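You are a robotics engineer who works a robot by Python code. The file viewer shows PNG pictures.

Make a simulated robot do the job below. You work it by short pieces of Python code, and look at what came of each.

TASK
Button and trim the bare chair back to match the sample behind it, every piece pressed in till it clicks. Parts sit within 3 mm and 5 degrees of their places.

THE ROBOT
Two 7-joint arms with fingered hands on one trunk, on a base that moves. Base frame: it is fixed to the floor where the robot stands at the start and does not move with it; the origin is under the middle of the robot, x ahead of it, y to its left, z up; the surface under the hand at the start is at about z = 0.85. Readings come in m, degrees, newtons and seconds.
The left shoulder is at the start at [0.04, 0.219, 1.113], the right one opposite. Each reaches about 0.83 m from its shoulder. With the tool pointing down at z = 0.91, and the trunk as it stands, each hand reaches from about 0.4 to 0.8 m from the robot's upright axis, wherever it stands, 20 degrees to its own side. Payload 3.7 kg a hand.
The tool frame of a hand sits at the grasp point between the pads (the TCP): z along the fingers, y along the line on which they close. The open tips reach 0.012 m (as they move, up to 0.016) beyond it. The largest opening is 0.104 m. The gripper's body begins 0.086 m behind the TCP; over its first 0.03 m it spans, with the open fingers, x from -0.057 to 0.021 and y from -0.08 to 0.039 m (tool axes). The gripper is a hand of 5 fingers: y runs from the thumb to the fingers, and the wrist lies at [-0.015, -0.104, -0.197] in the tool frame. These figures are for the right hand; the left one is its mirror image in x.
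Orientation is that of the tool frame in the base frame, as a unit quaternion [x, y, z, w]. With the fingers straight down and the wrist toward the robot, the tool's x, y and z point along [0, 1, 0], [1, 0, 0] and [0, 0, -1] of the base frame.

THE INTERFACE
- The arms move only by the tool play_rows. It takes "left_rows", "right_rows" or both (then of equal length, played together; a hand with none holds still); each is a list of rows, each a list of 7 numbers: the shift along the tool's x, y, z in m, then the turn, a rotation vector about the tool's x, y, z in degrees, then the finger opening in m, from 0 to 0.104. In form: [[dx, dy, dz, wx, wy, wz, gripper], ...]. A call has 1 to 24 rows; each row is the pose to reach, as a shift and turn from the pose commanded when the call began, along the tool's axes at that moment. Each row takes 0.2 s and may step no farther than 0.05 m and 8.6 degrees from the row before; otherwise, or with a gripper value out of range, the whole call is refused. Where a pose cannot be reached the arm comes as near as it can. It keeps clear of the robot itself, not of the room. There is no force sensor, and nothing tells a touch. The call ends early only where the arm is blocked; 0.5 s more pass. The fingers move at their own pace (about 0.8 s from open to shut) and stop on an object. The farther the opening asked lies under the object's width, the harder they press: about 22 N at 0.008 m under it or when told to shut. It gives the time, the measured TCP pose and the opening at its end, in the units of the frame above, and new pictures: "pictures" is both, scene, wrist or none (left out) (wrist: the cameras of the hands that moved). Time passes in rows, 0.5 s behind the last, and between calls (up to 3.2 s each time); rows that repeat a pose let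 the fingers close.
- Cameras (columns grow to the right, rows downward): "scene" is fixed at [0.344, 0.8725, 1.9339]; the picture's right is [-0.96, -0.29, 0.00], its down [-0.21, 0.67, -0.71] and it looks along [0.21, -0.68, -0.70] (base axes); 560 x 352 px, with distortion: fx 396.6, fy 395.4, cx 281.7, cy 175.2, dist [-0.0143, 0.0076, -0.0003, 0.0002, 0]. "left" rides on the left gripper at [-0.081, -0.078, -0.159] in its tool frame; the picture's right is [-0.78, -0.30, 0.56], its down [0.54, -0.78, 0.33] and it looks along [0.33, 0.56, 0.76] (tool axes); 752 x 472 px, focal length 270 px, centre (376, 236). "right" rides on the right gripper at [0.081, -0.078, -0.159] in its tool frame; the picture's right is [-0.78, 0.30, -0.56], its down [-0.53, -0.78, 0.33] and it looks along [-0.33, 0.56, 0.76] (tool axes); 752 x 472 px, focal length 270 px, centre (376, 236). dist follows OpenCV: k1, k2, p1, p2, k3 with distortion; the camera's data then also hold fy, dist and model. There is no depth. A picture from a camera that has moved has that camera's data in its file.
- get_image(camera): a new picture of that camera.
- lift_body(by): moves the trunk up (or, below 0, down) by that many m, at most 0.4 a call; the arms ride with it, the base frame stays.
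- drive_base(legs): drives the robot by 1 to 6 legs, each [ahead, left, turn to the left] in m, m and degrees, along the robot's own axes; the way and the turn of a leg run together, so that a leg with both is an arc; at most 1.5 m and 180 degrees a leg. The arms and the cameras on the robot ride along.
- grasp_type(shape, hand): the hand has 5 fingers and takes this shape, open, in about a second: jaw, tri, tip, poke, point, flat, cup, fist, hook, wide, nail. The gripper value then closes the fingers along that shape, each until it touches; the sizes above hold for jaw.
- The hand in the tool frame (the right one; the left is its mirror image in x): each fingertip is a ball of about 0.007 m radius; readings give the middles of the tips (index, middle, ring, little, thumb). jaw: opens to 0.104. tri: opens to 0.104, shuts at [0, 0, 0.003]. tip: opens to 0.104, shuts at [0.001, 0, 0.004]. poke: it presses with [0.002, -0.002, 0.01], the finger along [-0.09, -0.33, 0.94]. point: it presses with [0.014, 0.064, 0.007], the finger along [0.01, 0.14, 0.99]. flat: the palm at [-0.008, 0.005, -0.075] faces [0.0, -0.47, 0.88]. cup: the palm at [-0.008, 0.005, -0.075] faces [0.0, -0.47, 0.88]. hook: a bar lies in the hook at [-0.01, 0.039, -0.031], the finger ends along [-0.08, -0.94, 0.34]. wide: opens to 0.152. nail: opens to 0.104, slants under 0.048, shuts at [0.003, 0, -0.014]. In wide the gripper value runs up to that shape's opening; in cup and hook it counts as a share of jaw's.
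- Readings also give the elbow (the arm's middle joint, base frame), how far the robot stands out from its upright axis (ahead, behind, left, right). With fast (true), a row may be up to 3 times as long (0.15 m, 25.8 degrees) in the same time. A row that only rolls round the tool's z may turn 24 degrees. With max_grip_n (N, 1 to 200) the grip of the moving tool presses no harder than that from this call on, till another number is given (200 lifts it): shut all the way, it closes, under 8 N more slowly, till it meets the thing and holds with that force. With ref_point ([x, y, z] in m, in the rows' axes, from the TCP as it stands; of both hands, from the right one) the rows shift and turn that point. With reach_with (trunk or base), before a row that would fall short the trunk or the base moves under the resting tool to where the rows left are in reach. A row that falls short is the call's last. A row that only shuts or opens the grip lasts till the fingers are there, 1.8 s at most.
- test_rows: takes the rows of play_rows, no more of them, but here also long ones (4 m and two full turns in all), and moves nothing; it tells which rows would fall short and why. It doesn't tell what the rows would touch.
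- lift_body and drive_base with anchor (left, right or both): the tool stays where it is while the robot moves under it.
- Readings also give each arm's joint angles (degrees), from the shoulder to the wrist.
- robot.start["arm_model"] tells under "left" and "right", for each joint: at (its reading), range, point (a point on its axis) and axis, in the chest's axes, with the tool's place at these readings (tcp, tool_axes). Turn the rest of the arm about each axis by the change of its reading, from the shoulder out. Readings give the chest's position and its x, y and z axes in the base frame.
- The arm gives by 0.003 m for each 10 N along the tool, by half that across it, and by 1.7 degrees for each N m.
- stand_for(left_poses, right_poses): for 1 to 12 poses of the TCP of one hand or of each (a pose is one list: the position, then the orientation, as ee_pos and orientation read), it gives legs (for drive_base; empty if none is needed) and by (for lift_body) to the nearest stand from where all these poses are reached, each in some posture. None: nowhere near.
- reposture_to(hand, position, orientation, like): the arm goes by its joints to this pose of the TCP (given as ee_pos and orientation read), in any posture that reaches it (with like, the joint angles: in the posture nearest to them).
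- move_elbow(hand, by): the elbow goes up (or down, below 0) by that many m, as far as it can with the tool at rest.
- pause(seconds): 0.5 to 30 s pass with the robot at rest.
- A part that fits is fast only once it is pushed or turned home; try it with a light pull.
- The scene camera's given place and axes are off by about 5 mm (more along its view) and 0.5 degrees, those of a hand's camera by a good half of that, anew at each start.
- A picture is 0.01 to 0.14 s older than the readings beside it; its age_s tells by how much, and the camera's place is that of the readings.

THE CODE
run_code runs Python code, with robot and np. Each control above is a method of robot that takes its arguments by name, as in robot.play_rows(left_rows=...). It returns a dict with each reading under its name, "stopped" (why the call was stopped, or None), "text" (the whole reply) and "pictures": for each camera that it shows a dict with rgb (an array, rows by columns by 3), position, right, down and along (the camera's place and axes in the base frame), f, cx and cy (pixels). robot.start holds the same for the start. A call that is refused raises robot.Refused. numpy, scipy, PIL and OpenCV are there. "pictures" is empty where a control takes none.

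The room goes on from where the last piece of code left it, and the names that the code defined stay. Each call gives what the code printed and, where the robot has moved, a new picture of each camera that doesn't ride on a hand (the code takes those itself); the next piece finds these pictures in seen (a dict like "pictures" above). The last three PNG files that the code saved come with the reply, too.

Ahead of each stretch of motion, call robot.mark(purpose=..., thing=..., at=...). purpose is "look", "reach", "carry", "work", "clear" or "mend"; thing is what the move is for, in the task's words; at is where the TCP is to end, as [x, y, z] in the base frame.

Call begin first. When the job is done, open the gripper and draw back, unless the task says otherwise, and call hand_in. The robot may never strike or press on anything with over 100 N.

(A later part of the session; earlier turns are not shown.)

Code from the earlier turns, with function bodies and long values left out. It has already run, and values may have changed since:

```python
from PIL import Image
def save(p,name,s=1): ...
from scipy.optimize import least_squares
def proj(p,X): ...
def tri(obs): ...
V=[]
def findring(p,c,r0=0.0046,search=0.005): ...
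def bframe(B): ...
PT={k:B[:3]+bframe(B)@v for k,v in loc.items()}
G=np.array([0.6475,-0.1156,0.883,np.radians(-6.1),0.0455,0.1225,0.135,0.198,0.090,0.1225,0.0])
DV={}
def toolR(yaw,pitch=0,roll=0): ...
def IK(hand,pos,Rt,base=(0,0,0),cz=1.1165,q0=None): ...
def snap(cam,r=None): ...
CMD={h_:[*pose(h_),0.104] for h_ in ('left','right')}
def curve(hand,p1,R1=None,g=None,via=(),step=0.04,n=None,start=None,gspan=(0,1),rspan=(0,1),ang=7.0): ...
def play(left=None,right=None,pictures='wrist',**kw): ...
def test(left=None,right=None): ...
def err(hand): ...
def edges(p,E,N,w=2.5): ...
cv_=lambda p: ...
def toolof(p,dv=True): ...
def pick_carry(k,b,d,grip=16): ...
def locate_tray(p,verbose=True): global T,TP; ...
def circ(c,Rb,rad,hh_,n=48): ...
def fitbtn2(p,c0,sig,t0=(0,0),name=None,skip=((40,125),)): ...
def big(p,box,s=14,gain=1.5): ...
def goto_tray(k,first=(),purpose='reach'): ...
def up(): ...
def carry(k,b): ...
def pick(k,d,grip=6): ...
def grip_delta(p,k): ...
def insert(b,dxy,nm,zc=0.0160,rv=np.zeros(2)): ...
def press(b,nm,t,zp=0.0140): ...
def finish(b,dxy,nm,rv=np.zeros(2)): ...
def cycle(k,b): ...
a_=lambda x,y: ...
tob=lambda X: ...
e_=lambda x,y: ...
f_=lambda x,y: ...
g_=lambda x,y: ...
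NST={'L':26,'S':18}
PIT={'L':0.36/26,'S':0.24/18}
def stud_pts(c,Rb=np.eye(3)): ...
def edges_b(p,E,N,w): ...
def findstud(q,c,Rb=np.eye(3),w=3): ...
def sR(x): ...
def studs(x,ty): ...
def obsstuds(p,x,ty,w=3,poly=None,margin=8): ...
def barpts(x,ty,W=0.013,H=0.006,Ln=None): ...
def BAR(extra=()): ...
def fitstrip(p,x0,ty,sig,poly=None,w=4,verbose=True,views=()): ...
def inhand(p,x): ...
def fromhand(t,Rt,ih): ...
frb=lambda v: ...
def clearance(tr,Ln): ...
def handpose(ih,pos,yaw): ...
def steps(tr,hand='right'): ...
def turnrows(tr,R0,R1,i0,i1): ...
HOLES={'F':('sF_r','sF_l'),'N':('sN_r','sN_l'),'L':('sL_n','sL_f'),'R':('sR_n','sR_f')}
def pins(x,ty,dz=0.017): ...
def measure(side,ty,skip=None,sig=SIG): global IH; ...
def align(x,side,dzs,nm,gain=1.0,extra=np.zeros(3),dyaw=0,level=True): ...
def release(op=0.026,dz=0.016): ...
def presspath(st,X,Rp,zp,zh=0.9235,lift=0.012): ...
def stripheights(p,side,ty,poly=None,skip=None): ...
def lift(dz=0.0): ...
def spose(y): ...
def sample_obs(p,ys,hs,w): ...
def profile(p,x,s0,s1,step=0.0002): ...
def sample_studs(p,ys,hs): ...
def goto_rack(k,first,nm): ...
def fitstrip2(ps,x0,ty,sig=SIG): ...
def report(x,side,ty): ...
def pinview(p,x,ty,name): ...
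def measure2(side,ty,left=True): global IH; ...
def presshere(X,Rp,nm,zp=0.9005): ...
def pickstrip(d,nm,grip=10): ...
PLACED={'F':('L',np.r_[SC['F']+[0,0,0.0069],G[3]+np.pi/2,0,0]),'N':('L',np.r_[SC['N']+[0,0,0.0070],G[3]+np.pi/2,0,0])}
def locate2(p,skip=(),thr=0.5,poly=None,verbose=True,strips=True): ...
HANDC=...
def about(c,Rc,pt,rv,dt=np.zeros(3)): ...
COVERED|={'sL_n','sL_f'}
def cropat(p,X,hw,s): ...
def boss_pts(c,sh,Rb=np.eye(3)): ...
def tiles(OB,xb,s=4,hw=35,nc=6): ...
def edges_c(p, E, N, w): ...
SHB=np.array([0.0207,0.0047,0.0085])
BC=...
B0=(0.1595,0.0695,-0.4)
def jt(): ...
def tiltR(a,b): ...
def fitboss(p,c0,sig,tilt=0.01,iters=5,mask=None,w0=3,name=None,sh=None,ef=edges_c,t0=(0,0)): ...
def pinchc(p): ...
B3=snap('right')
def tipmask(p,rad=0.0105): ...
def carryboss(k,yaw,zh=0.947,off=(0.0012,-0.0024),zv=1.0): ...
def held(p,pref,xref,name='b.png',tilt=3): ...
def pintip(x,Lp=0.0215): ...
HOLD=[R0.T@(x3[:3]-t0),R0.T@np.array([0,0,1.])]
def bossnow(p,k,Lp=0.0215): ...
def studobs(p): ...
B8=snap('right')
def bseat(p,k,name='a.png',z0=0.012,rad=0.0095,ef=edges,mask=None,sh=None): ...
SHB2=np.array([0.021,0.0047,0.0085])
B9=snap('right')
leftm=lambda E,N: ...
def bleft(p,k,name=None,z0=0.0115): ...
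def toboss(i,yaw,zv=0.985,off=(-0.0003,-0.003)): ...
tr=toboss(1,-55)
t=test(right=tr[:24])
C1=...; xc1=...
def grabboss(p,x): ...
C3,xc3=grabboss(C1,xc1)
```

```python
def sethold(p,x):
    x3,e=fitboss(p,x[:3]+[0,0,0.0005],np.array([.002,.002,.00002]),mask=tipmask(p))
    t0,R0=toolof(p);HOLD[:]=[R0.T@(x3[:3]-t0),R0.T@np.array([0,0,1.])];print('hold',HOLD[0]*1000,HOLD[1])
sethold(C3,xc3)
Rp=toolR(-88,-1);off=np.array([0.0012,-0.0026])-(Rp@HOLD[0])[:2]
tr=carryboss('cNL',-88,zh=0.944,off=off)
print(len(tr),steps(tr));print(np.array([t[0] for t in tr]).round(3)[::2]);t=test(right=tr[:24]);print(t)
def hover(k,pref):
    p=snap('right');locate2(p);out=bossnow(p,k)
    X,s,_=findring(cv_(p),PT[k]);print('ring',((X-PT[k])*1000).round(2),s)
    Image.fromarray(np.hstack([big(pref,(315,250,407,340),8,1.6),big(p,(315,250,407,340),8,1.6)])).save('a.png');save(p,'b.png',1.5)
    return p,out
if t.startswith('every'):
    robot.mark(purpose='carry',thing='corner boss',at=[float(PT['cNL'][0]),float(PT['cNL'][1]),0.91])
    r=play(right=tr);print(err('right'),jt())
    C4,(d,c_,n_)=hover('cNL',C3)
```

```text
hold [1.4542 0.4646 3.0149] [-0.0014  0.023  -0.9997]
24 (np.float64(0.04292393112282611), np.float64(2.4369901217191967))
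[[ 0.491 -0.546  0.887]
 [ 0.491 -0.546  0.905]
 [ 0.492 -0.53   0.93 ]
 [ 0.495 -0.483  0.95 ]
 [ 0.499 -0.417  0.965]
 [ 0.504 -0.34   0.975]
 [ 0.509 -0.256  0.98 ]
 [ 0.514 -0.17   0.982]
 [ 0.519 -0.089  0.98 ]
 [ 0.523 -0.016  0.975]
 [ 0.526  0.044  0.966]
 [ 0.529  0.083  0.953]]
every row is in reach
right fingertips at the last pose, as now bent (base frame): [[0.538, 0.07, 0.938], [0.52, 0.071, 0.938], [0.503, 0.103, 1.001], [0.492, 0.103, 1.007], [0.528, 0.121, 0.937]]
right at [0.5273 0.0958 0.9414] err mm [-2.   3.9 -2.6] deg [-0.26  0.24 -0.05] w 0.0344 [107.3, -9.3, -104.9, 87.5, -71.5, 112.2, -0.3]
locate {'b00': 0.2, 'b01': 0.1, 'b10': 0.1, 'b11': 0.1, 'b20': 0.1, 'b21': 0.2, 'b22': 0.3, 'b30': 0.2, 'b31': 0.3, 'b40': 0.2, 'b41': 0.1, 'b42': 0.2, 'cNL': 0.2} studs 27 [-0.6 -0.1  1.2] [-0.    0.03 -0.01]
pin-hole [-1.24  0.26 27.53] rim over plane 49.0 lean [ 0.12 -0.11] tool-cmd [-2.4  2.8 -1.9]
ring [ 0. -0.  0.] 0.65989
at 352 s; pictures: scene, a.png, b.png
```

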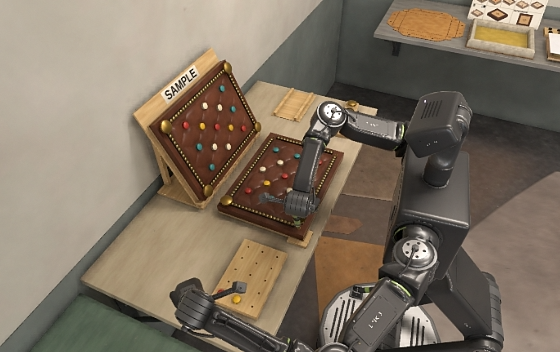

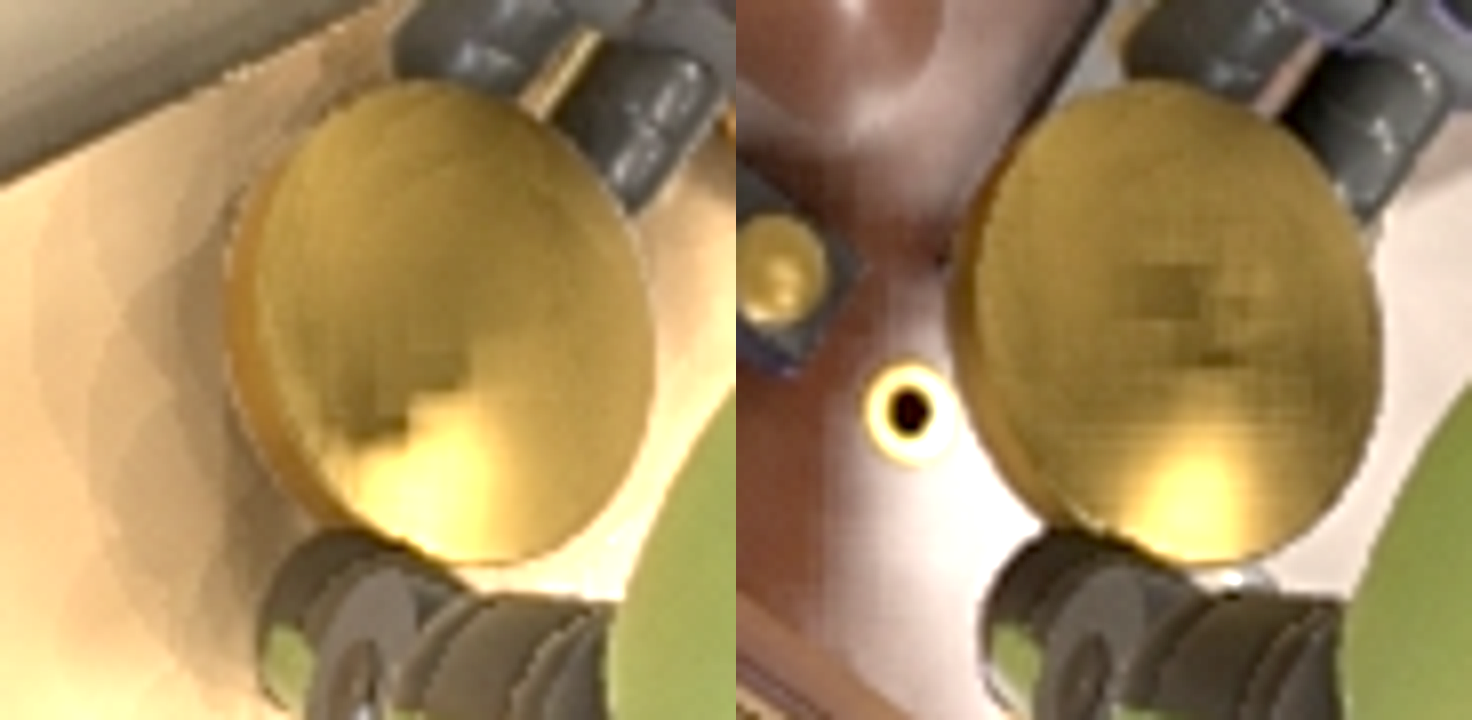

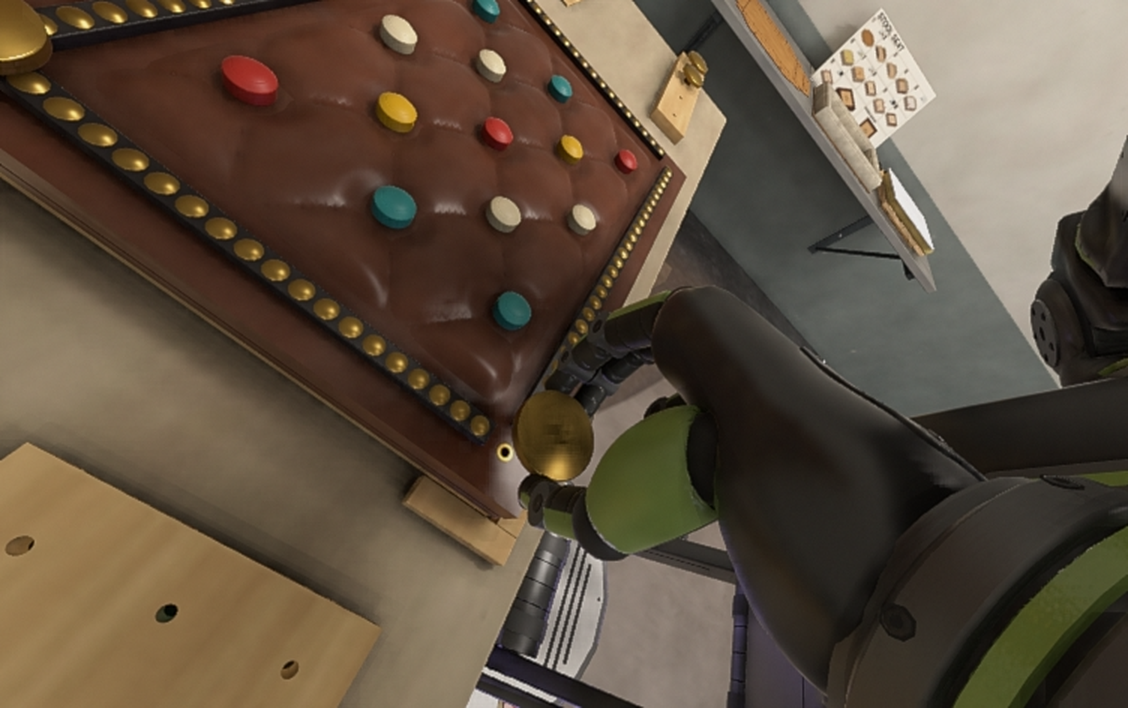

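```python
t4,R4=toolof(C4);print(C4['tips'][[0,1,4]]*1000,C3['tips'][[0,1,4]]*1000)
tm=lambda p:tipmask(p,0.006)
for p,nm in ((C3,'a.png'),(C4,'b.png')):
    t,Rt=toolof(p)
    for ef in (edges_c,edges):
      for tl in (0.01,4):
        n0=Rt@HOLD[1]
        x,e=fitboss(p,t+Rt@HOLD[0],np.array([.003,.003,.003]),tilt=tl,mask=tm(p),name=nm,ef=ef,t0=np.array([-n0[1],n0[0]]),w0=2,sh=SHB if ef is edges_c else SHB2)
        print(p['id'],ef.__name__,tl,'in tool',(Rt.T@(x[:3]-t)*1000).round(2),'n tool',np.degrees(Rt.T@tiltR(*x[3:])[:,2])[:2].round(1),'pin',(Rt.T@(pintip(x)-t)*1000).round(2),e)
DVk=DV[C4['id']].copy()
stripheights(C4,'L',PLACED['L'][0],poly=HANDC,skip=())
DV[C4['id']]=DVk
```

```text
[[  7.5  24.9   4.7]
 [ -8.9  23.9   4.3]
 [  1.1 -26.3   2.7]] [[  9.2  25.3   4.5]
 [ -8.9  23.9   4.3]
 [  0.2 -26.1   3.2]]
145 edges_c 0.01 in tool [0.87 0.83 4.12] n tool [-0.1  1.3] pin [ 0.9   0.33 25.62] 0.28
145 edges_c 4 in tool [1.27 0.57 3.42] n tool [-1.   1.2] pin [ 1.63  0.12 24.91] 0.27
145 edges 0.01 in tool [1.3  0.84 3.61] n tool [-0.1  1.3] pin [ 1.33  0.35 25.1 ] 0.2
145 edges 4 in tool [1.29 0.86 3.63] n tool [-0.1  1.5] pin [ 1.32  0.31 25.12] 0.21
146 edges_c 0.01 in tool [2.36 0.39 3.52] n tool [-0.1  1.3] pin [ 2.39 -0.11 25.02] 0.26
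146 edges_c 4 in tool [ 2.88 -0.07  2.5 ] n tool [-1.6  1. ] pin [ 3.48 -0.46 23.99] 0.25
146 edges 0.01 in tool [2.64 0.14 3.09] n tool [-0.1  1.3] pin [ 2.67 -0.35 24.58] 0.26
146 edges 4 in tool [1.21 1.11 5.24] n tool [ 0.2 -1.6] pin [ 1.13  1.71 26.73] 0.41
locate {'b00': 0.2, 'b01': 0.1, 'b10': 0.1, 'b11': 0.1, 'b20': 0.1, 'b21': 0.2, 'b22': 0.3, 'b30': 0.2, 'b31': 0.3, 'b40': 0.2, 'b41': 0.1, 'b42': 0.2, 'cNL': 0.2} studs 27 [-0.6 -0.1  1.2] [-0.    0.03 -0.01]
studs 17 0 16 rms px 0.07
bar top over holes (board axes) [array([-0. ,  0.2,  7.8]), array([-0.2,  0.7,  7.4])]
at 352 s; pictures: a.png, b.png
```

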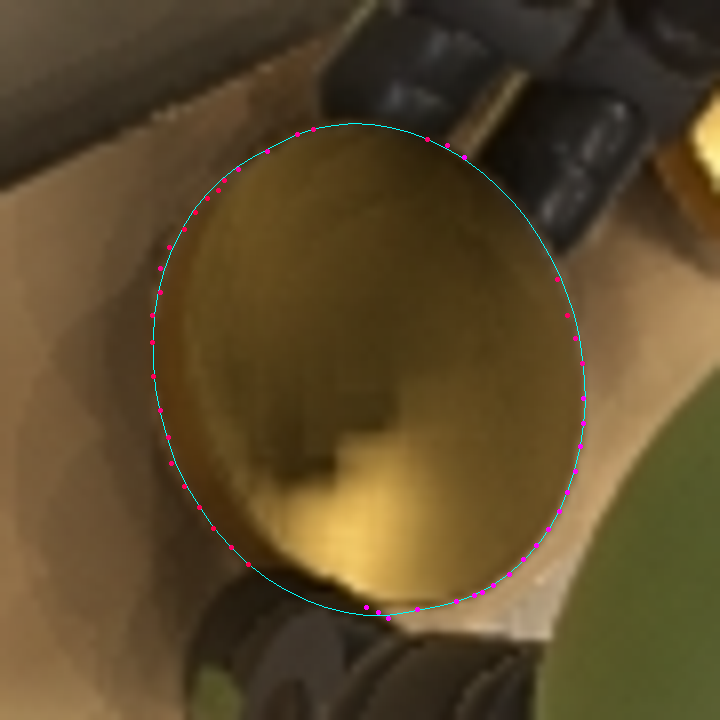

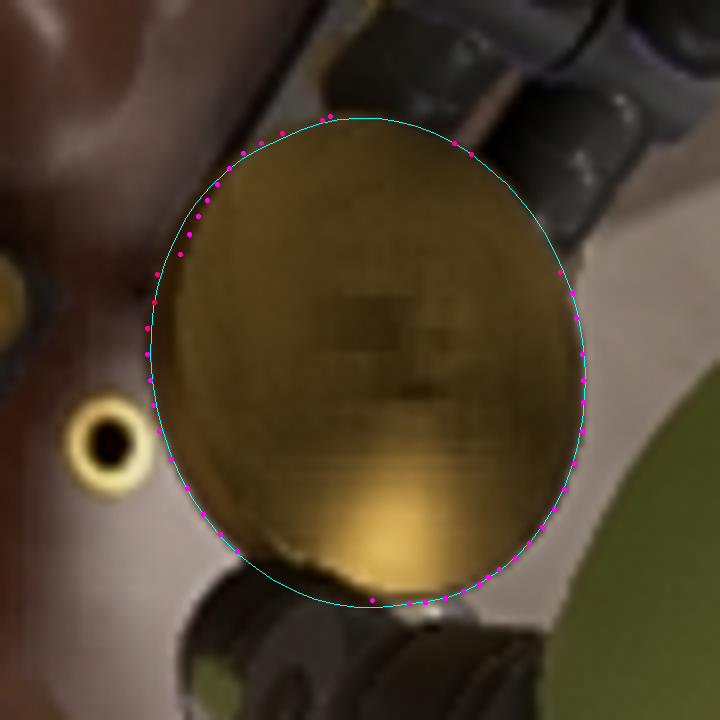

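```python
HOLD[0]=HOLD[0]+np.array([1.4,-0.55,-0.55])/1000
d,c_,n_=bossnow(C4,'cNL')
def inhand(p,ef=edges_c):
    t,Rt=toolof(p);n0=Rt@HOLD[1]
    x,e=fitboss(p,t+Rt@HOLD[0],np.array([.003,.003,.00002]),mask=tipmask(p,0.006),ef=ef,t0=np.array([-n0[1],n0[0]]),w0=2,sh=SHB if ef is edges_c else SHB2)
    return (Rt.T@(x[:3]-t)*1000).round(2),e
def lowerto(k,d,c_,h,pref,bias=(0,0)):
    c,Rc,g=CMD['right'];dz=h-(c_[2]-PT[k][2]);dxy=-d[:2]+bias
    fs=((0.7,0.4),(1,0.8),(1,1)) if dz<-0.01 else ((1,0.25),(1,0.5),(1,0.75),(1,1)) if dz<-0.005 else ((1,0.6),(1,1))
    play(right=[(c+np.r_[dxy*fx,dz*fz],Rc,g) for fx,fz in fs]);print(err('right'))
    p=snap('right');locate2(p,skip=(k,));out=bossnow(p,k);print('in hand',inhand(pref),inhand(p),inhand(pref,edges),inhand(p,edges))
    Image.fromarray(np.hstack([big(pref,(315,250,407,340),8,1.6),big(p,(315,250,407,340),8,1.6)])).save('a.png')
    return p,out
C5,(d,c_,n_)=lowerto('cNL',d,c_,0.0265,C4)
```

```text
pin-hole [ 0.14  0.87 28.07] rim over plane 49.6 lean [ 0.12 -0.11] tool-cmd [-2.4  2.8 -1.9]
right at [0.5279 0.0945 0.9175] err mm [-1.2  3.4 -3.4] deg [-0.26  0.13 -0.05] w 0.0344
locate {'b00': 0.1, 'b10': 0.1, 'b11': 0.3, 'b20': 0.1, 'b21': 0.1, 'b22': 0.1, 'b30': 0.2, 'b31': 0.3, 'b40': 0.2, 'b41': 0.2, 'b42': 0.0} studs 30 [-0.4 -1.7  1.6] [-0.   -0.02 -0.04]
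pin-hole [0.09 0.56 4.54] rim over plane 26.0 lean [ 0.03 -0.08] tool-cmd [-2.3  3.4 -2.4]
in hand (array([2.88, 0.01, 2.47]), 0.29) (array([2.59, 0.2 , 2.47]), 0.4) (array([ 2.96, -0.06,  2.47]), 0.27) (array([ 2.91, -0.51,  2.46]), 0.33)
at 354 s; pictures: scene, a.png
```

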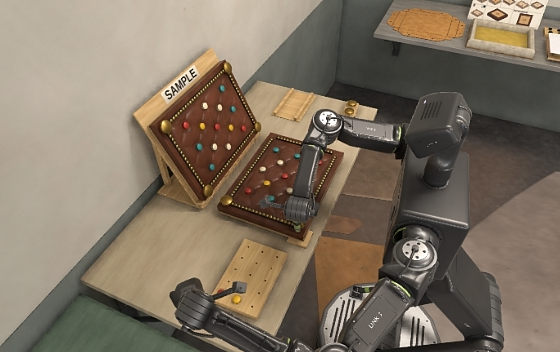

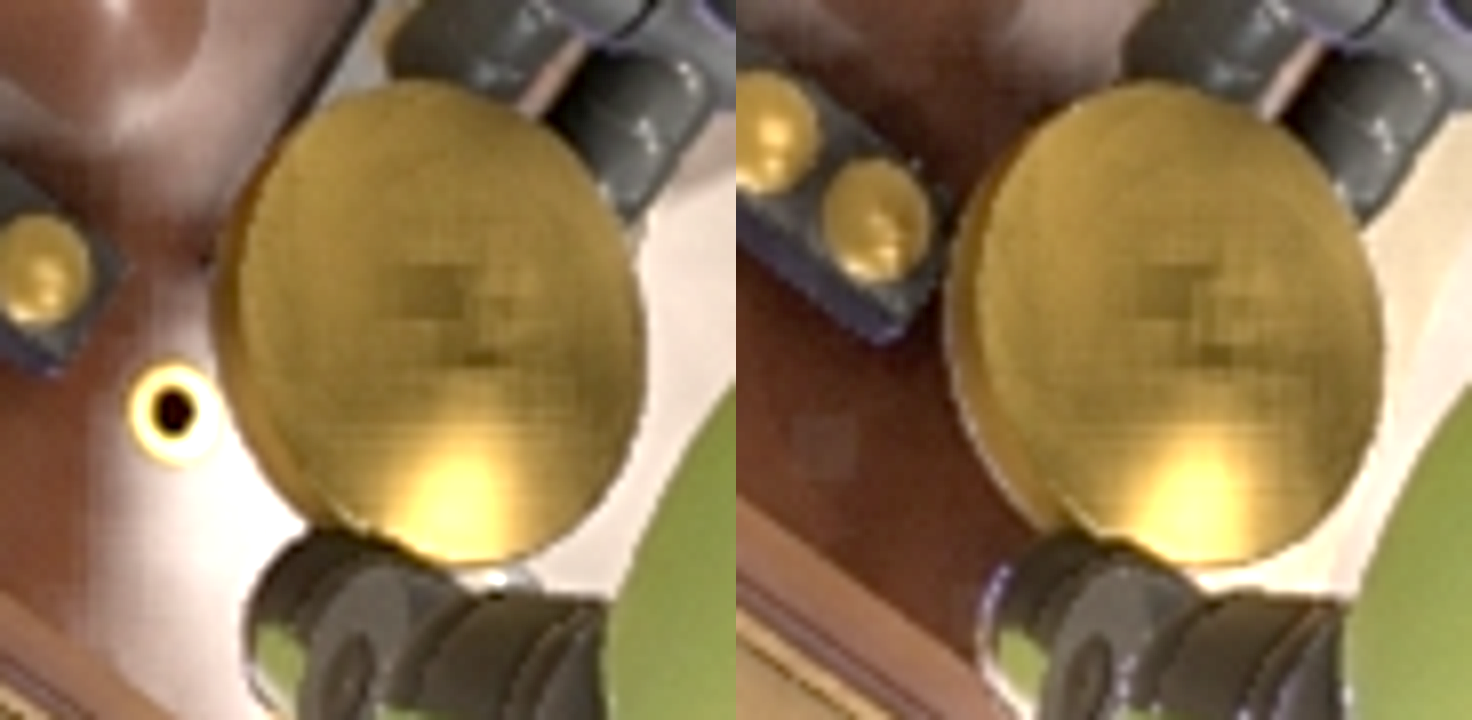

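```python
C6,(d,c_,n_)=lowerto('cNL',d,c_,0.0170,C5)
```

```text
right at [0.5272 0.093  0.9115] err mm [-1.8  2.5 -0.4] deg [-0.26  0.13 -0.05] w 0.0339
locate {'b10': 0.1, 'b11': 0.2, 'b20': 0.2, 'b21': 0.2, 'b22': 0.3, 'b30': 0.2, 'b31': 0.2, 'b40': 0.2, 'b41': 0.3, 'b42': 0.1} studs 29 [ 0.1 -0.8  0.8] [-0.07  0.01  0.06]
pin-hole [ 0.85 -0.62 -3.73] rim over plane 17.8 lean [ 0.02 -0.08] tool-cmd [-1.5  2.8 -1.6]
in hand (array([2.59, 0.2 , 2.47]), 0.4) (array([ 1.97, -0.4 ,  2.46]), 0.5) (array([ 2.91, -0.51,  2.46]), 0.33) (array([ 2.46, -1.07,  2.44]), 0.34)
at 355 s; pictures: scene, a.png
```

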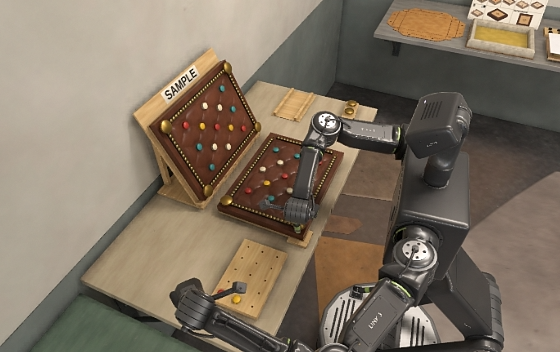

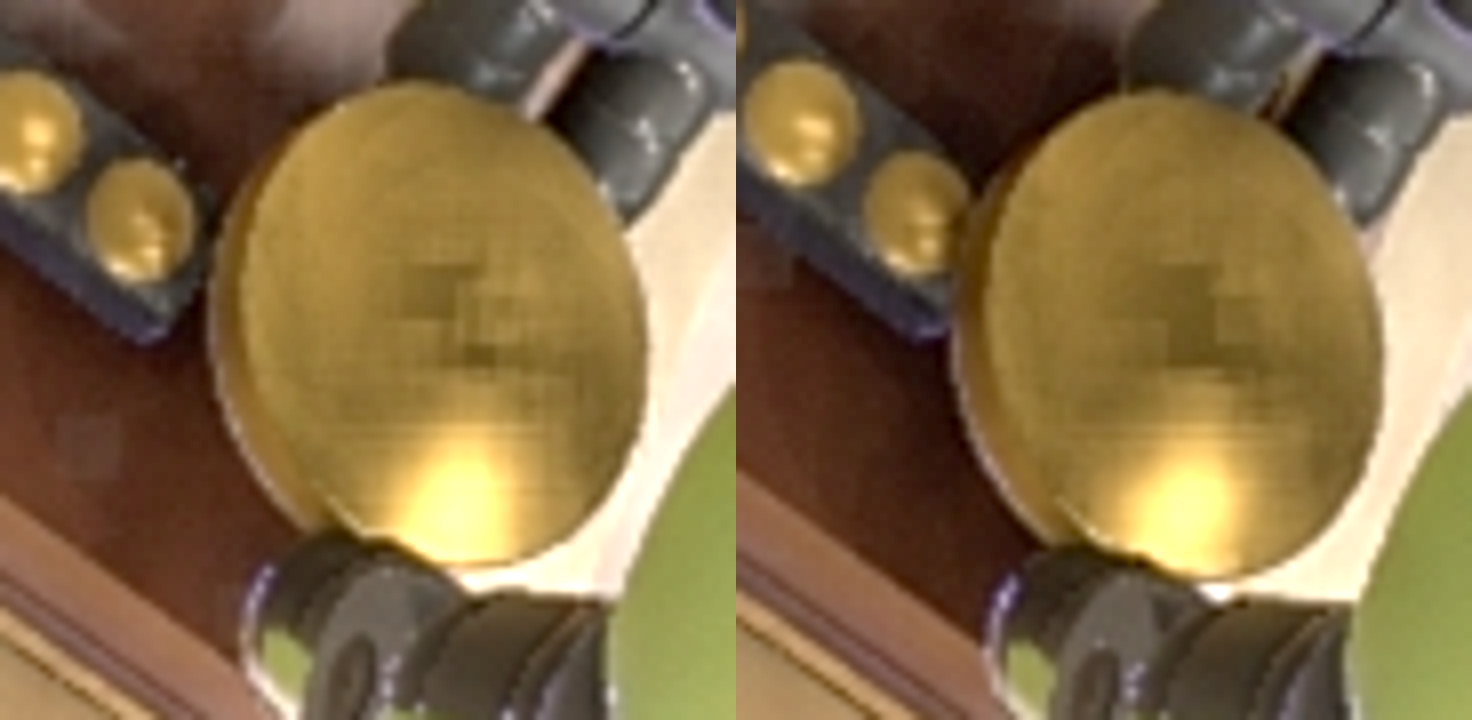

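```python
def letgo(k,z=0.9275):
    c,Rc,g=CMD['right']
    robot.mark(purpose='clear',thing='corner boss',at=[float(c[0]),float(c[1]),z])
    play(right=[(c,Rc,0.052),(c+[0,0,0.006],Rc,0.052),(np.r_[c[:2],z],Rc,0.052)]);print(err('right'))
    p=snap('right');locate2(p,skip=(k,));bseat(p,k,'a.png');bleft(p,k,None,0.0115);return p
C7=letgo('cNL')
```

```text
right at [0.5277 0.0941 0.9235] err mm [-1.3  3.6 -4. ] deg [-0.26  0.24 -0.05] w 0.0519
locate {'b00': 0.1, 'b10': 0.2, 'b11': 0.2, 'b20': 0.0, 'b21': 0.0, 'b22': 0.1, 'b30': 0.2, 'b31': 0.2, 'b40': 0.2, 'b41': 0.1, 'b42': 0.1} studs 29 [-0.5 -0.4  0.4] [0.04 0.02 0.02]
cNL rim bottom vs hole [-0.  0. 12.] rms 0.44
cNL rim bottom (near edge) 10.86 rms 0.44
at 357 s; pictures: scene, a.png
```

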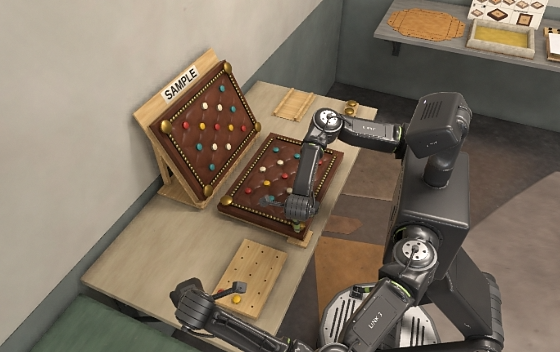

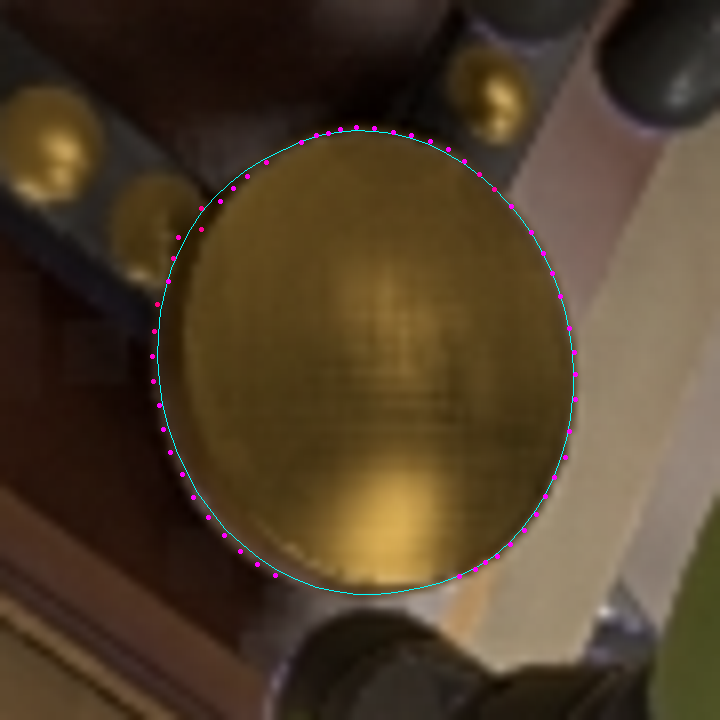

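```python
for p in V[112:]:
    if p['cam']=='right': print(p['id'],toolof(p)[0].round(4),(p['tips'][0][1]-p['tips'][4][1]).round(3) if 'tips' in p else None)
print(PLACED)
```

```text
112 [ 0.748  -0.6404  0.8776] 0.042
113 [ 0.7497 -0.6414  0.8774] 0.025
114 [ 0.6217 -0.307   0.9173] 0.024
115 [ 0.6204 -0.3094  0.917 ] 0.024
116 [ 0.6193 -0.3096  0.9113] 0.024
117 [ 0.6193 -0.3096  0.9113] None
118 [ 0.6198 -0.3097  0.9024] 0.023
119 [ 0.6195 -0.3104  0.9103] 0.008
120 [ 0.531  -0.3004  0.9104] 0.006
121 [ 0.7431 -0.6898  0.879 ] 0.042
122 [ 0.7438 -0.6896  0.8785] 0.026
123 [ 0.6627 -0.1395  0.9515] 0.025
124 [0.6638 0.0767 0.9524] 0.025
126 [0.6636 0.0766 0.9524] None
127 [0.6639 0.0808 0.9163] 0.025
128 [0.664  0.0793 0.9122] 0.025
129 [0.6634 0.0797 0.9048] 0.025
130 [0.6633 0.0806 0.9027] 0.025
131 [0.6638 0.0778 0.9108] 0.005
134 [0.6628 0.0786 0.9111] None
135 [ 0.4944 -0.476   0.9126] 0.069
136 [ 0.4918 -0.4782  0.8858] 0.069
137 [ 0.4917 -0.4767  0.884 ] 0.051
138 [0.7977 0.0628 0.9431] 0.05
139 [0.7975 0.0657 0.9243] 0.05
140 [0.7964 0.0641 0.921 ] 0.05
141 [0.7962 0.0646 0.912 ] 0.05
142 [0.7977 0.0637 0.926 ] 0.067
143 [0.7978 0.0649 0.9216] 0.007
144 [ 0.4916 -0.5423  0.9122] 0.068
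145 [ 0.4909 -0.5429  0.8816] 0.051
146 [0.5269 0.0948 0.9421] 0.051
147 [0.5268 0.0945 0.9185] 0.051
148 [0.5276 0.0933 0.9103] 0.05
149 [0.5272 0.0932 0.9241] 0.068
{'F': ('L', array([ 0.776 , -0.1301,  0.8969,  1.4579,  0.    ,  0.    ])), 'N': ('L', array([ 0.5076, -0.0996,  0.897 ,  1.4579,  0.    ,  0.    ])), 'R': ('S', array([ 0.62  , -0.3083,  0.897 , -0.1129,  0.    ,  0.    ])), 'L': ('S', array([ 0.6639,  0.0791,  0.897 , -0.1129,  0.    ,  0.    ]))}
at 357 s; pictures: none, as the robot has not moved
```

```python
def joint(side,views,freepit=False,zz=0.007):
    ty,xs=PLACED[side];keep=PLACED.pop(side);dvs={p['id']:DV.get(p['id']) for p in views};O=[]
    try:
        for p in views:
            locate2(p,skip=tuple(k for k in ('cFL','cNL') if p['id'] in (139,140,141,142,143) and k=='cFL' or p['id'] in (147,148,149) and k=='cNL'),verbose=False)
            o=[t for t in obsstuds(p,xs,ty,3,HANDC) if 0<t[0]<NST[ty]-1];O.append((cv_(p),[i for i,_,_ in o],np.array([u for _,u,_ in o])))
    finally: PLACED[side]=keep
    for k,v in dvs.items():
        if v is not None: DV[k]=v
    x0=np.r_[xs,0];sig=np.r_[0.0003,0.0003,0.003,np.radians([0.1,2,0.01]),0.01 if freepit else 1e-6]
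    S=lambda x:x[:3]+(studs(x[:6],ty)-x[:3])*(1+x[6])
    f=lambda x:np.concatenate([((proj(q,S(x)[ii])-U)/0.4).ravel() for q,ii,U in O if len(ii)]+[(x-x0)/sig])
    s=least_squares(f,x0,x_scale=0.001,loss='soft_l1',f_scale=2);x=s.x
    print(side,[p['id'] for p in views],[len(o[1]) for o in O],[((u-PT[k])@bframe(G)*1000).round(1) for u,k in zip(pins(x[:6],ty,0),HOLES[side])],'pitch',round(x[6],4),'rms',round(float(np.sqrt((s.fun[:-7]**2).mean())*.4),2))
for ids in ([129],[130],[131],[134],[146],[147],[149],[131,134,138,139,142,146,147,149]):
    joint('L',[V[i] for i in ids])
joint('L',[V[i] for i in [131,134,138,139,142,146,147,149]],True)
for ids in ([118],[119],[120],[119,120]): joint('R',[V[i] for i in ids])
joint('F',[V[i] for i in [131,134,138,139,142]]);joint('N',[V[i] for i in [120,146,147,149]])
```

```text
L [129] [7] [array([0.2, 0.4, 9. ]), array([-0.2,  0.1, 17.2])] pitch -0.0 rms 0.21
L [130] [8] [array([-0.1,  0.6, 11.5]), array([-0.3,  0.3, 10.8])] pitch -0.0 rms 0.17
L [131] [9] [array([0.2, 0.5, 7.9]), array([0. , 0.4, 6.9])] pitch 0.0 rms 0.09
L [134] [9] [array([0.2, 0.4, 7.8]), array([0.1, 0.4, 6.9])] pitch 0.0 rms 0.09
L [146] [16] [array([-0.1,  0.4,  8.1]), array([-0.2,  0.7,  7.5])] pitch 0.0 rms 0.08
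L [147] [16] [array([-0.1,  0.6,  7.7]), array([-0.3,  0.9,  7.4])] pitch 0.0 rms 0.06
L [149] [16] [array([-0. ,  0.5,  7.9]), array([-0.2,  0.8,  7.4])] pitch 0.0 rms 0.06
L [131, 134, 138, 139, 142, 146, 147, 149] [9, 9, 7, 6, 6, 16, 16, 16] [array([0.1, 0.3, 7.5]), array([-0.1,  0.8,  7.3])] pitch 0.0 rms 0.24
L [131, 134, 138, 139, 142, 146, 147, 149] [9, 9, 7, 6, 6, 16, 16, 16] [array([0.1, 0.3, 7.4]), array([-0.1,  0.7,  7. ])] pitch 0.0027 rms 0.19
R [118] [8] [array([-0. , -0.2, 12.1]), array([-0.2, -0.3, 12. ])] pitch -0.0 rms 0.13
R [119] [7] [array([0.5, 0.3, 9.1]), array([0.3, 0.3, 7. ])] pitch 0.0 rms 0.06
R [120] [14] [array([ 0.1, -0. ,  8.1]), array([-0.1,  0.2,  7.6])] pitch -0.0 rms 0.1
R [119, 120] [7, 14] [array([ 0.3, -0.1,  8.2]), array([0.1, 0.2, 7.1])] pitch 0.0 rms 0.25
F [131, 134, 138, 139, 142] [24, 23, 8, 9, 8] [array([-0.6,  0.1,  6.8]), array([-0.1,  0.2,  6.7])] pitch 0.0 rms 0.19
N [120, 146, 147, 149] [4, 10, 11, 12] [array([-0.1, -0. ,  6.4]), array([-0.1,  0. ,  6.8])] pitch 0.0 rms 0.12
at 357 s; pictures: none, as the robot has not moved
```

```python
def tristuds(side,views):
    ty,xs=PLACED[side];O={}
    for p in views:
        for i,u,dr in obsstuds(p,xs,ty,3,HANDC): O.setdefault(i,[]).append((cv_(p),u))
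    for i,o in sorted(O.items()):
        P=np.array([q['position'] for q,_ in o]);bl=np.linalg.norm(P[:,None]-P[None],axis=2).max()
        if bl>0.08:
            X,res=tri(o);print(side,i,len(o),round(bl,2),(tob(X)*1000).round(1),np.abs(res).max())
vs=[V[i] for i in (131,138,139,142,146,147,149)]
for sd in 'LF': tristuds(sd,vs)
tristuds('N',[V[i] for i in (131,146,147,149,124,120)])
print(PIT,NST)
```

```text
L 0 3 0.14 [-112.8  195.1    7.7] 0.3
L 1 4 0.14 [-99.5 195.2   7.8] 0.3
L 2 4 0.14 [-86.3 195.3   7.6] 0.2
L 10 5 0.14 [ 20.  195.2   7. ] 0.4
L 11 7 0.14 [ 33.3 195.3   7. ] 0.4
L 12 7 0.14 [ 46.6 195.3   6.9] 0.3
L 13 7 0.14 [ 59.9 195.4   7. ] 0.3
L 14 7 0.14 [ 73.2 195.4   6.9] 0.2
L 15 7 0.14 [ 86.4 195.5   6.9] 0.2
L 16 7 0.14 [ 99.8 195.5   6.9] 0.2
{'L': 0.013819999999999999, 'S': 0.013264705882352942} {'L': 26, 'S': 18}
at 357 s; pictures: none, as the robot has not moved
```

```python
def pressboss(k,p):
    c,Rc,g=CMD['right'];t,Rt=toolof(p);X=c[:2]+(PT[k]-t)[:2]-(Rt@[-0.001,-0.0005,0])[:2]
    robot.mark(purpose='work',thing='corner boss',at=[float(X[0]),float(X[1]),0.921])
    tr=[(np.r_[X,0.931],Rc,0.025),(np.r_[X,0.931],Rc,0.0)]+[(np.r_[X,z],Rc,0.0) for z in (0.926,0.921,0.917,0.9142)]
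    play(right=tr,max_grip_n=12);print(err('right'))
    p9=snap('right');locate2(p9,skip=(k,));print('tool',toolof(p9)[0],p9['tips'][[0,1,4]]);bleft(p,k,'a.png');bleft(p9,k,'b.png',0.0102);return p9
C8=pressboss('cNL',C7);COVERED.add('cNL')
joint('L',[C7]);joint('L',[C8])
```

```text
right at [0.5315 0.0945 0.9219] err mm [-0.9  3.6  7.7] deg [-0.03 -0.1  -0.17] w 0.0
locate {'b00': 0.1, 'b10': 0.1, 'b11': 0.3, 'b20': 0.2, 'b21': 0.2, 'b22': 0.2, 'b30': 0.2, 'b31': 0.1, 'b40': 0.2, 'b41': 0.2, 'b42': 0.1} studs 30 [ 0.5 -1.3  0.7] [-0.05  0.06 -0.  ]
tool [0.5311 0.0944 0.9211] [[ 0.009   0.0017  0.0028]
 [-0.0093  0.0024  0.003 ]
 [ 0.0003 -0.0051  0.002 ]]
cNL rim bottom (near edge) 10.86 rms 0.44
cNL rim bottom (near edge) 9.4 rms 0.42
L [149] [16] [array([-0. ,  0.5,  7.9]), array([-0.2,  0.8,  7.4])] pitch 0.0 rms 0.06
L [150] [16] [array([-0.2,  0.5,  7.4]), array([-0.3,  0.9,  7.4])] pitch 0.0 rms 0.07
at 360 s; pictures: scene, a.png, b.png
```

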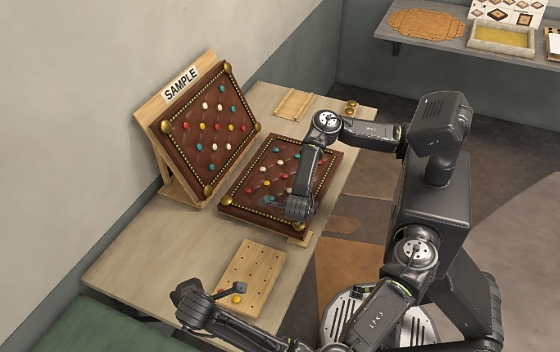

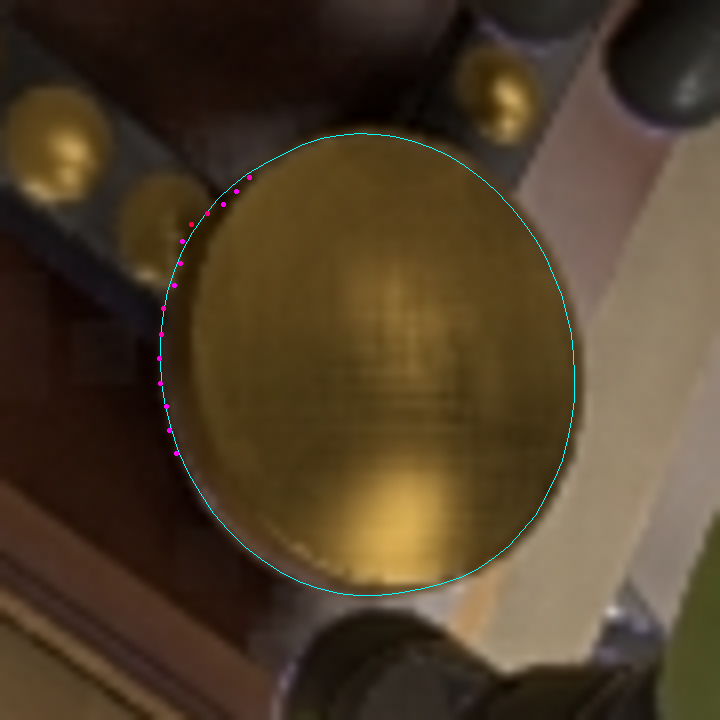

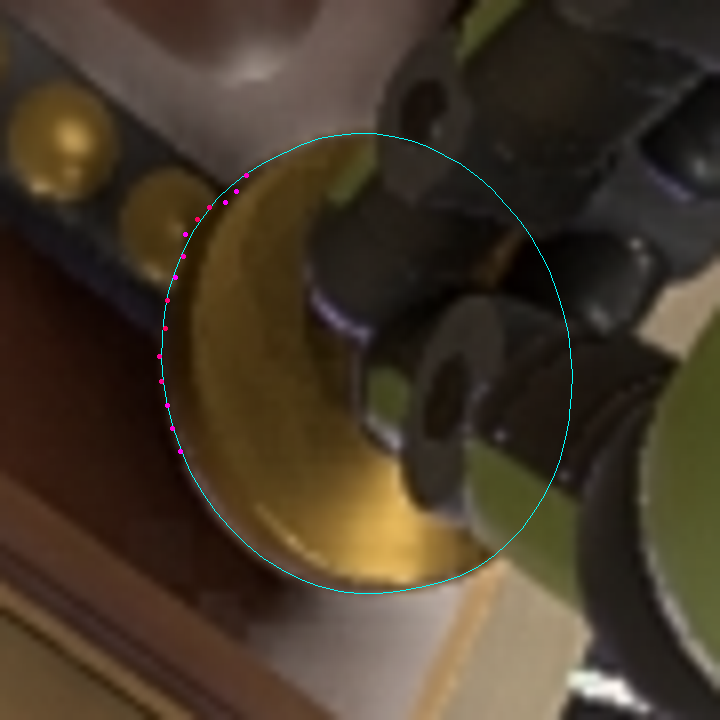

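```python
c,Rc,g=CMD['right'];t,Rt=toolof(C8);X=c[:2]+(PT['sL_n']-t)[:2]+[0.001,0]
tr=[(np.r_[c[:2],0.927],Rc,0.),(np.r_[c[:2]*0.8+X*0.2,0.934],Rc,0.),(np.r_[c[:2]*0.25+X*0.75,0.933],Rc,0.),(np.r_[X,0.925],Rc,0.)]+[(np.r_[X,z],Rc,0.) for z in (0.916,0.9095,0.904,0.9005)]
t_=test(right=tr);print(t_)
if t_.startswith('every'):
    robot.mark(purpose='work',thing='left trim strip',at=[float(X[0]),float(X[1]),0.91])
    play(right=tr);print(err('right'),jt())
    C9=snap('right');locate2(C9);print('tool',toolof(C9)[0],C9['tips'][[0,1,4]]);joint('L',[C9]);save(C9,'a.png',1.5)
```

```text
every row is in reach
right fingertips at the last pose, as now bent (base frame): [[0.585, 0.087, 0.895], [0.567, 0.086, 0.895], [0.55, 0.097, 0.959], [0.539, 0.097, 0.965], [0.576, 0.093, 0.895]]
right at [0.5742 0.0887 0.9106] err mm [-2.3  3.1 10.1] deg [-0.14 -0.22 -0.16] w 0.0 [97.8, -8.1, -103.5, 78.7, -84.7, 115.3, -8.0]
locate {'b00': 0.2, 'b01': 0.1, 'b10': 0.1, 'b11': 0.2, 'b20': 0.0, 'b21': 0.0, 'b22': 0.1, 'b30': 0.1, 'b31': 0.2, 'b41': 0.1, 'b42': 0.2} studs 28 [ 0.  -2.2  1. ] [0.05 0.03 0.04]
tool [0.5739 0.089  0.91  ] [[ 0.0088  0.0016  0.003 ]
 [-0.0092  0.0006  0.0029]
 [ 0.0003 -0.0051  0.002 ]]
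L [151] [14] [array([-0. ,  0.5,  7.9]), array([-0.2,  0.8,  7.4])] pitch 0.0 rms 0.1
at 362 s; pictures: scene, a.png
```

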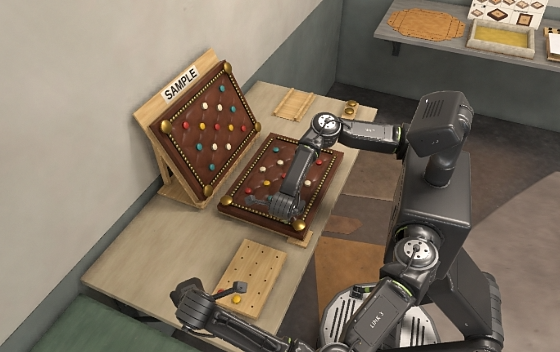

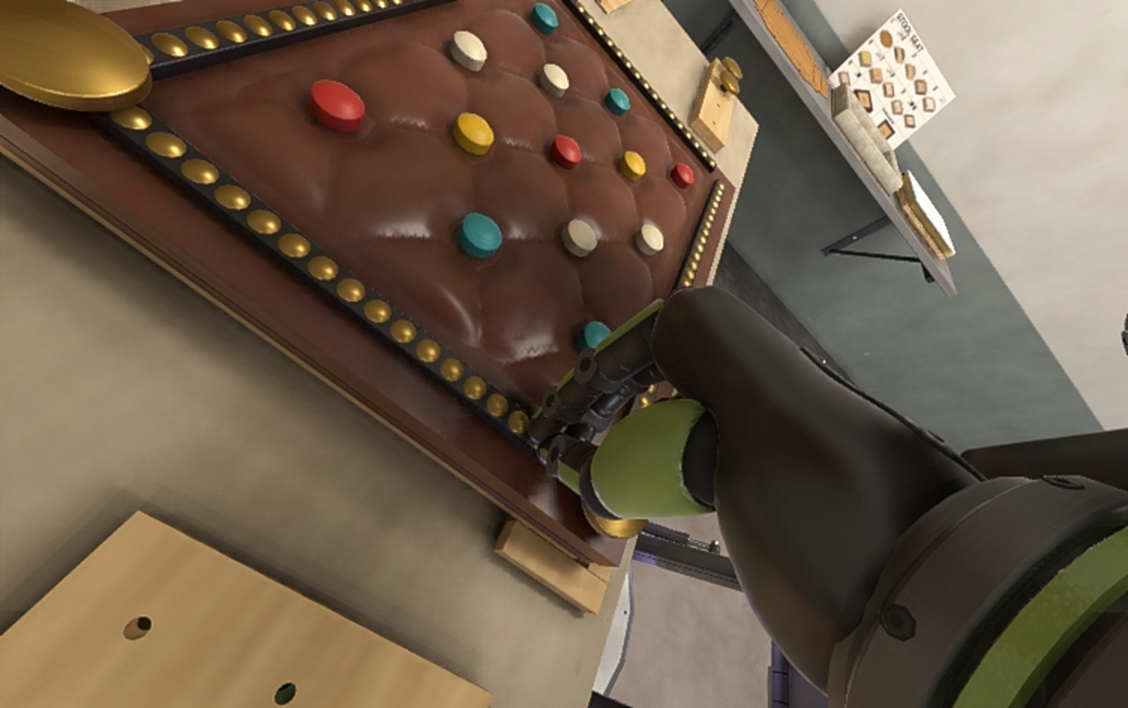

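```python
def toboss(i,yaw,zv=0.985,off=(-0.0003,-0.0025),zs=(0.926,0.936)):
    c,Rc,g=CMD['right'];tr=[(np.r_[c[:2],z],Rc,g) for z in zs]
    H=np.r_[BC[i][:2]+off,0.910]
    return tr+curve('right',H,toolR(yaw,-1),0.054,via=[np.r_[c[:2]*0.96+H[:2]*0.04,zv],np.r_[H[:2],zv]],start=tr[-1],gspan=(0.3,0.8),rspan=(0.05,0.9),step=0.047)
tr=toboss(2,-55,zv=0.995,zs=(0.9115,0.924))
print(len(tr),steps(tr));print(np.array([t[0] for t in tr]).round(3)[::2]);t=test(right=tr[:24]);print(t)
if t.startswith('every') and len(tr)<=24:
    robot.mark(purpose='reach',thing='corner boss',at=[float(BC[2][0]),float(BC[2][1]),0.885])
    r=play(right=tr,max_grip_n=8);print(err('right'),jt())
    D1=snap('right');xd1,e=fitboss(D1,BC[2],np.array([.002,.002,.0005]),name='a.png',mask=tipmask(D1));print(xd1,e,pinchc(D1));save(D1,'b.png',1.5)
```

```text
23 (np.float64(0.04681336290943293), np.float64(2.494331065759646))
[[ 0.577  0.086  0.912]
 [ 0.575  0.077  0.934]
 [ 0.57   0.035  0.951]
 [ 0.562 -0.029  0.963]
 [ 0.553 -0.108  0.971]
 [ 0.542 -0.197  0.975]
 [ 0.53  -0.289  0.975]
 [ 0.519 -0.381  0.972]
 [ 0.509 -0.465  0.964]
 [ 0.5   -0.537  0.952]
 [ 0.493 -0.59   0.934]
 [ 0.491 -0.611  0.91 ]]
every row is in reach
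right fingertips at the last pose, as now bent (base frame): [[0.498, -0.604, 0.908], [0.484, -0.614, 0.908], [0.467, -0.618, 0.976], [0.456, -0.623, 0.981], [0.487, -0.604, 0.908]]
right at [ 0.4898 -0.609   0.9112] err mm [-0.9  1.9  1.2] deg [-0.24 -0.24 -0.2 ] w 0.0531 [131.6, 110.0, -120.3, 96.7, -129.2, 73.0, -134.3]
[ 0.4911 -0.6079  0.8794  0.      0.    ] 0.23 [ 0.4898 -0.6096  0.9073]
at 367 s; pictures: scene, a.png, b.png
```

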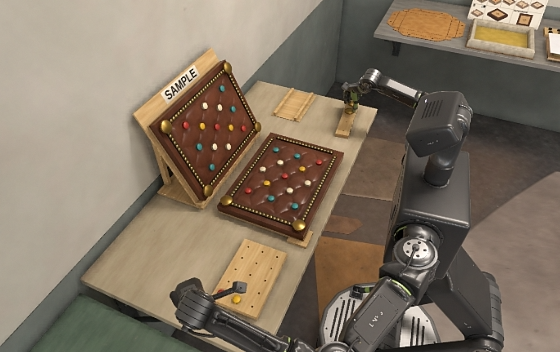

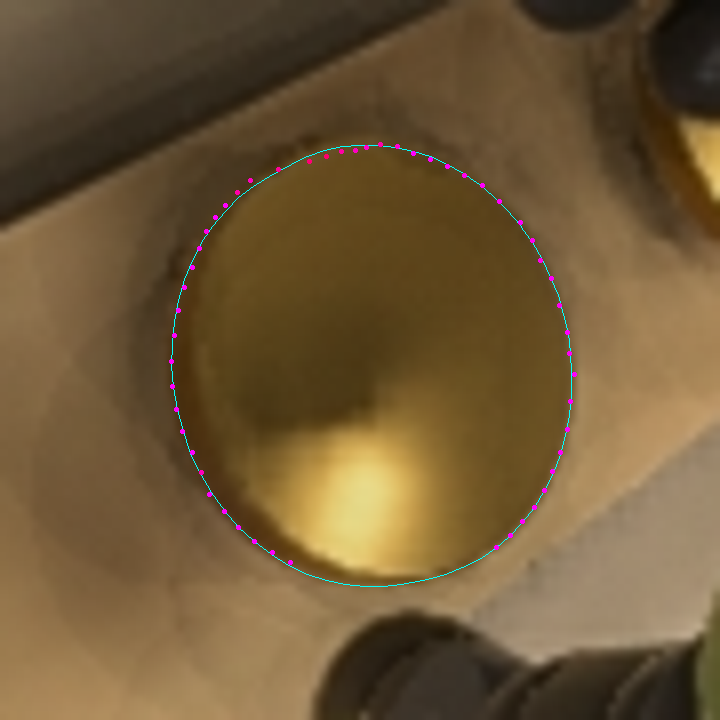

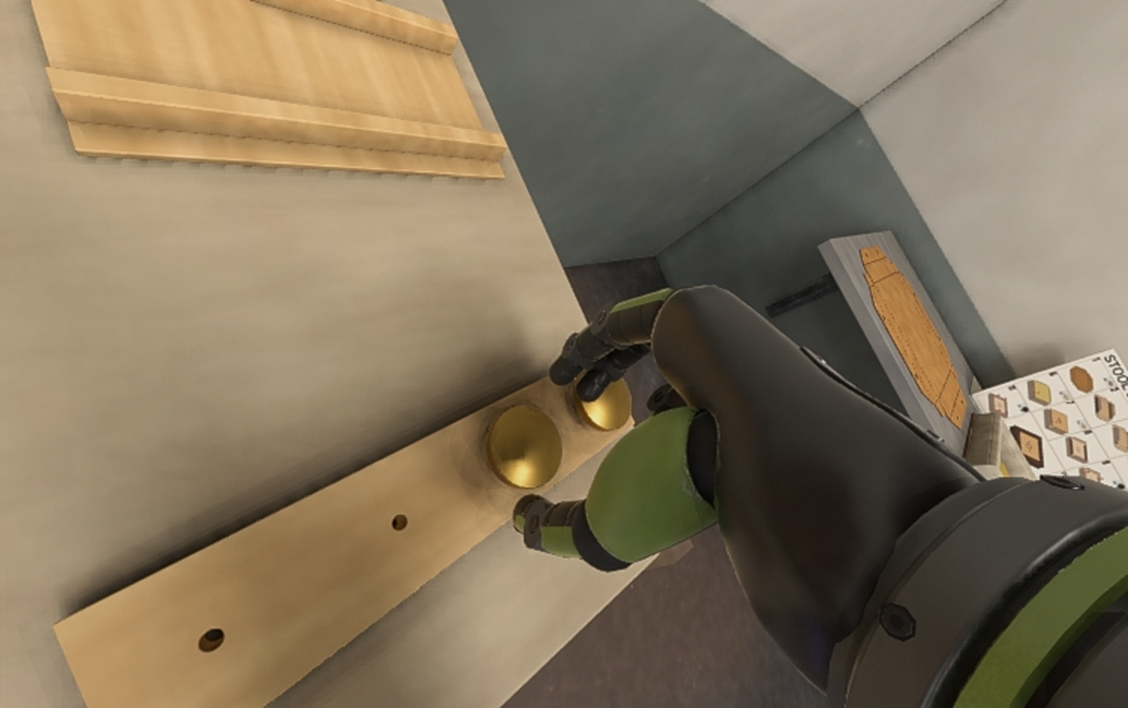

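```python
D3,xd3=grabboss(D1,xd1+[0.0003,0.0002,0.0005,0,0])
```

```text
down [  1.6   1.9 -25.7]
right at [ 0.4928 -0.6073  0.885 ] err mm [0.5 1.7 0.7] deg [-0.24 -0.24 -0.2 ] w 0.0369
[ 0.4913 -0.608   0.8794] [-0.6  0.1] 0.2 in tool [-0.85  0.47  6.74]
[ 0.4913 -0.6079  0.8796] [-0.  0.] 0.21 in tool [-0.75  0.39  6.56]
[[  9.7  25.4   4.2]
 [ -9.   24.8   4.1]
 [  0.  -26.6   2.8]]
at 370 s; pictures: scene, a.png, b.png
```

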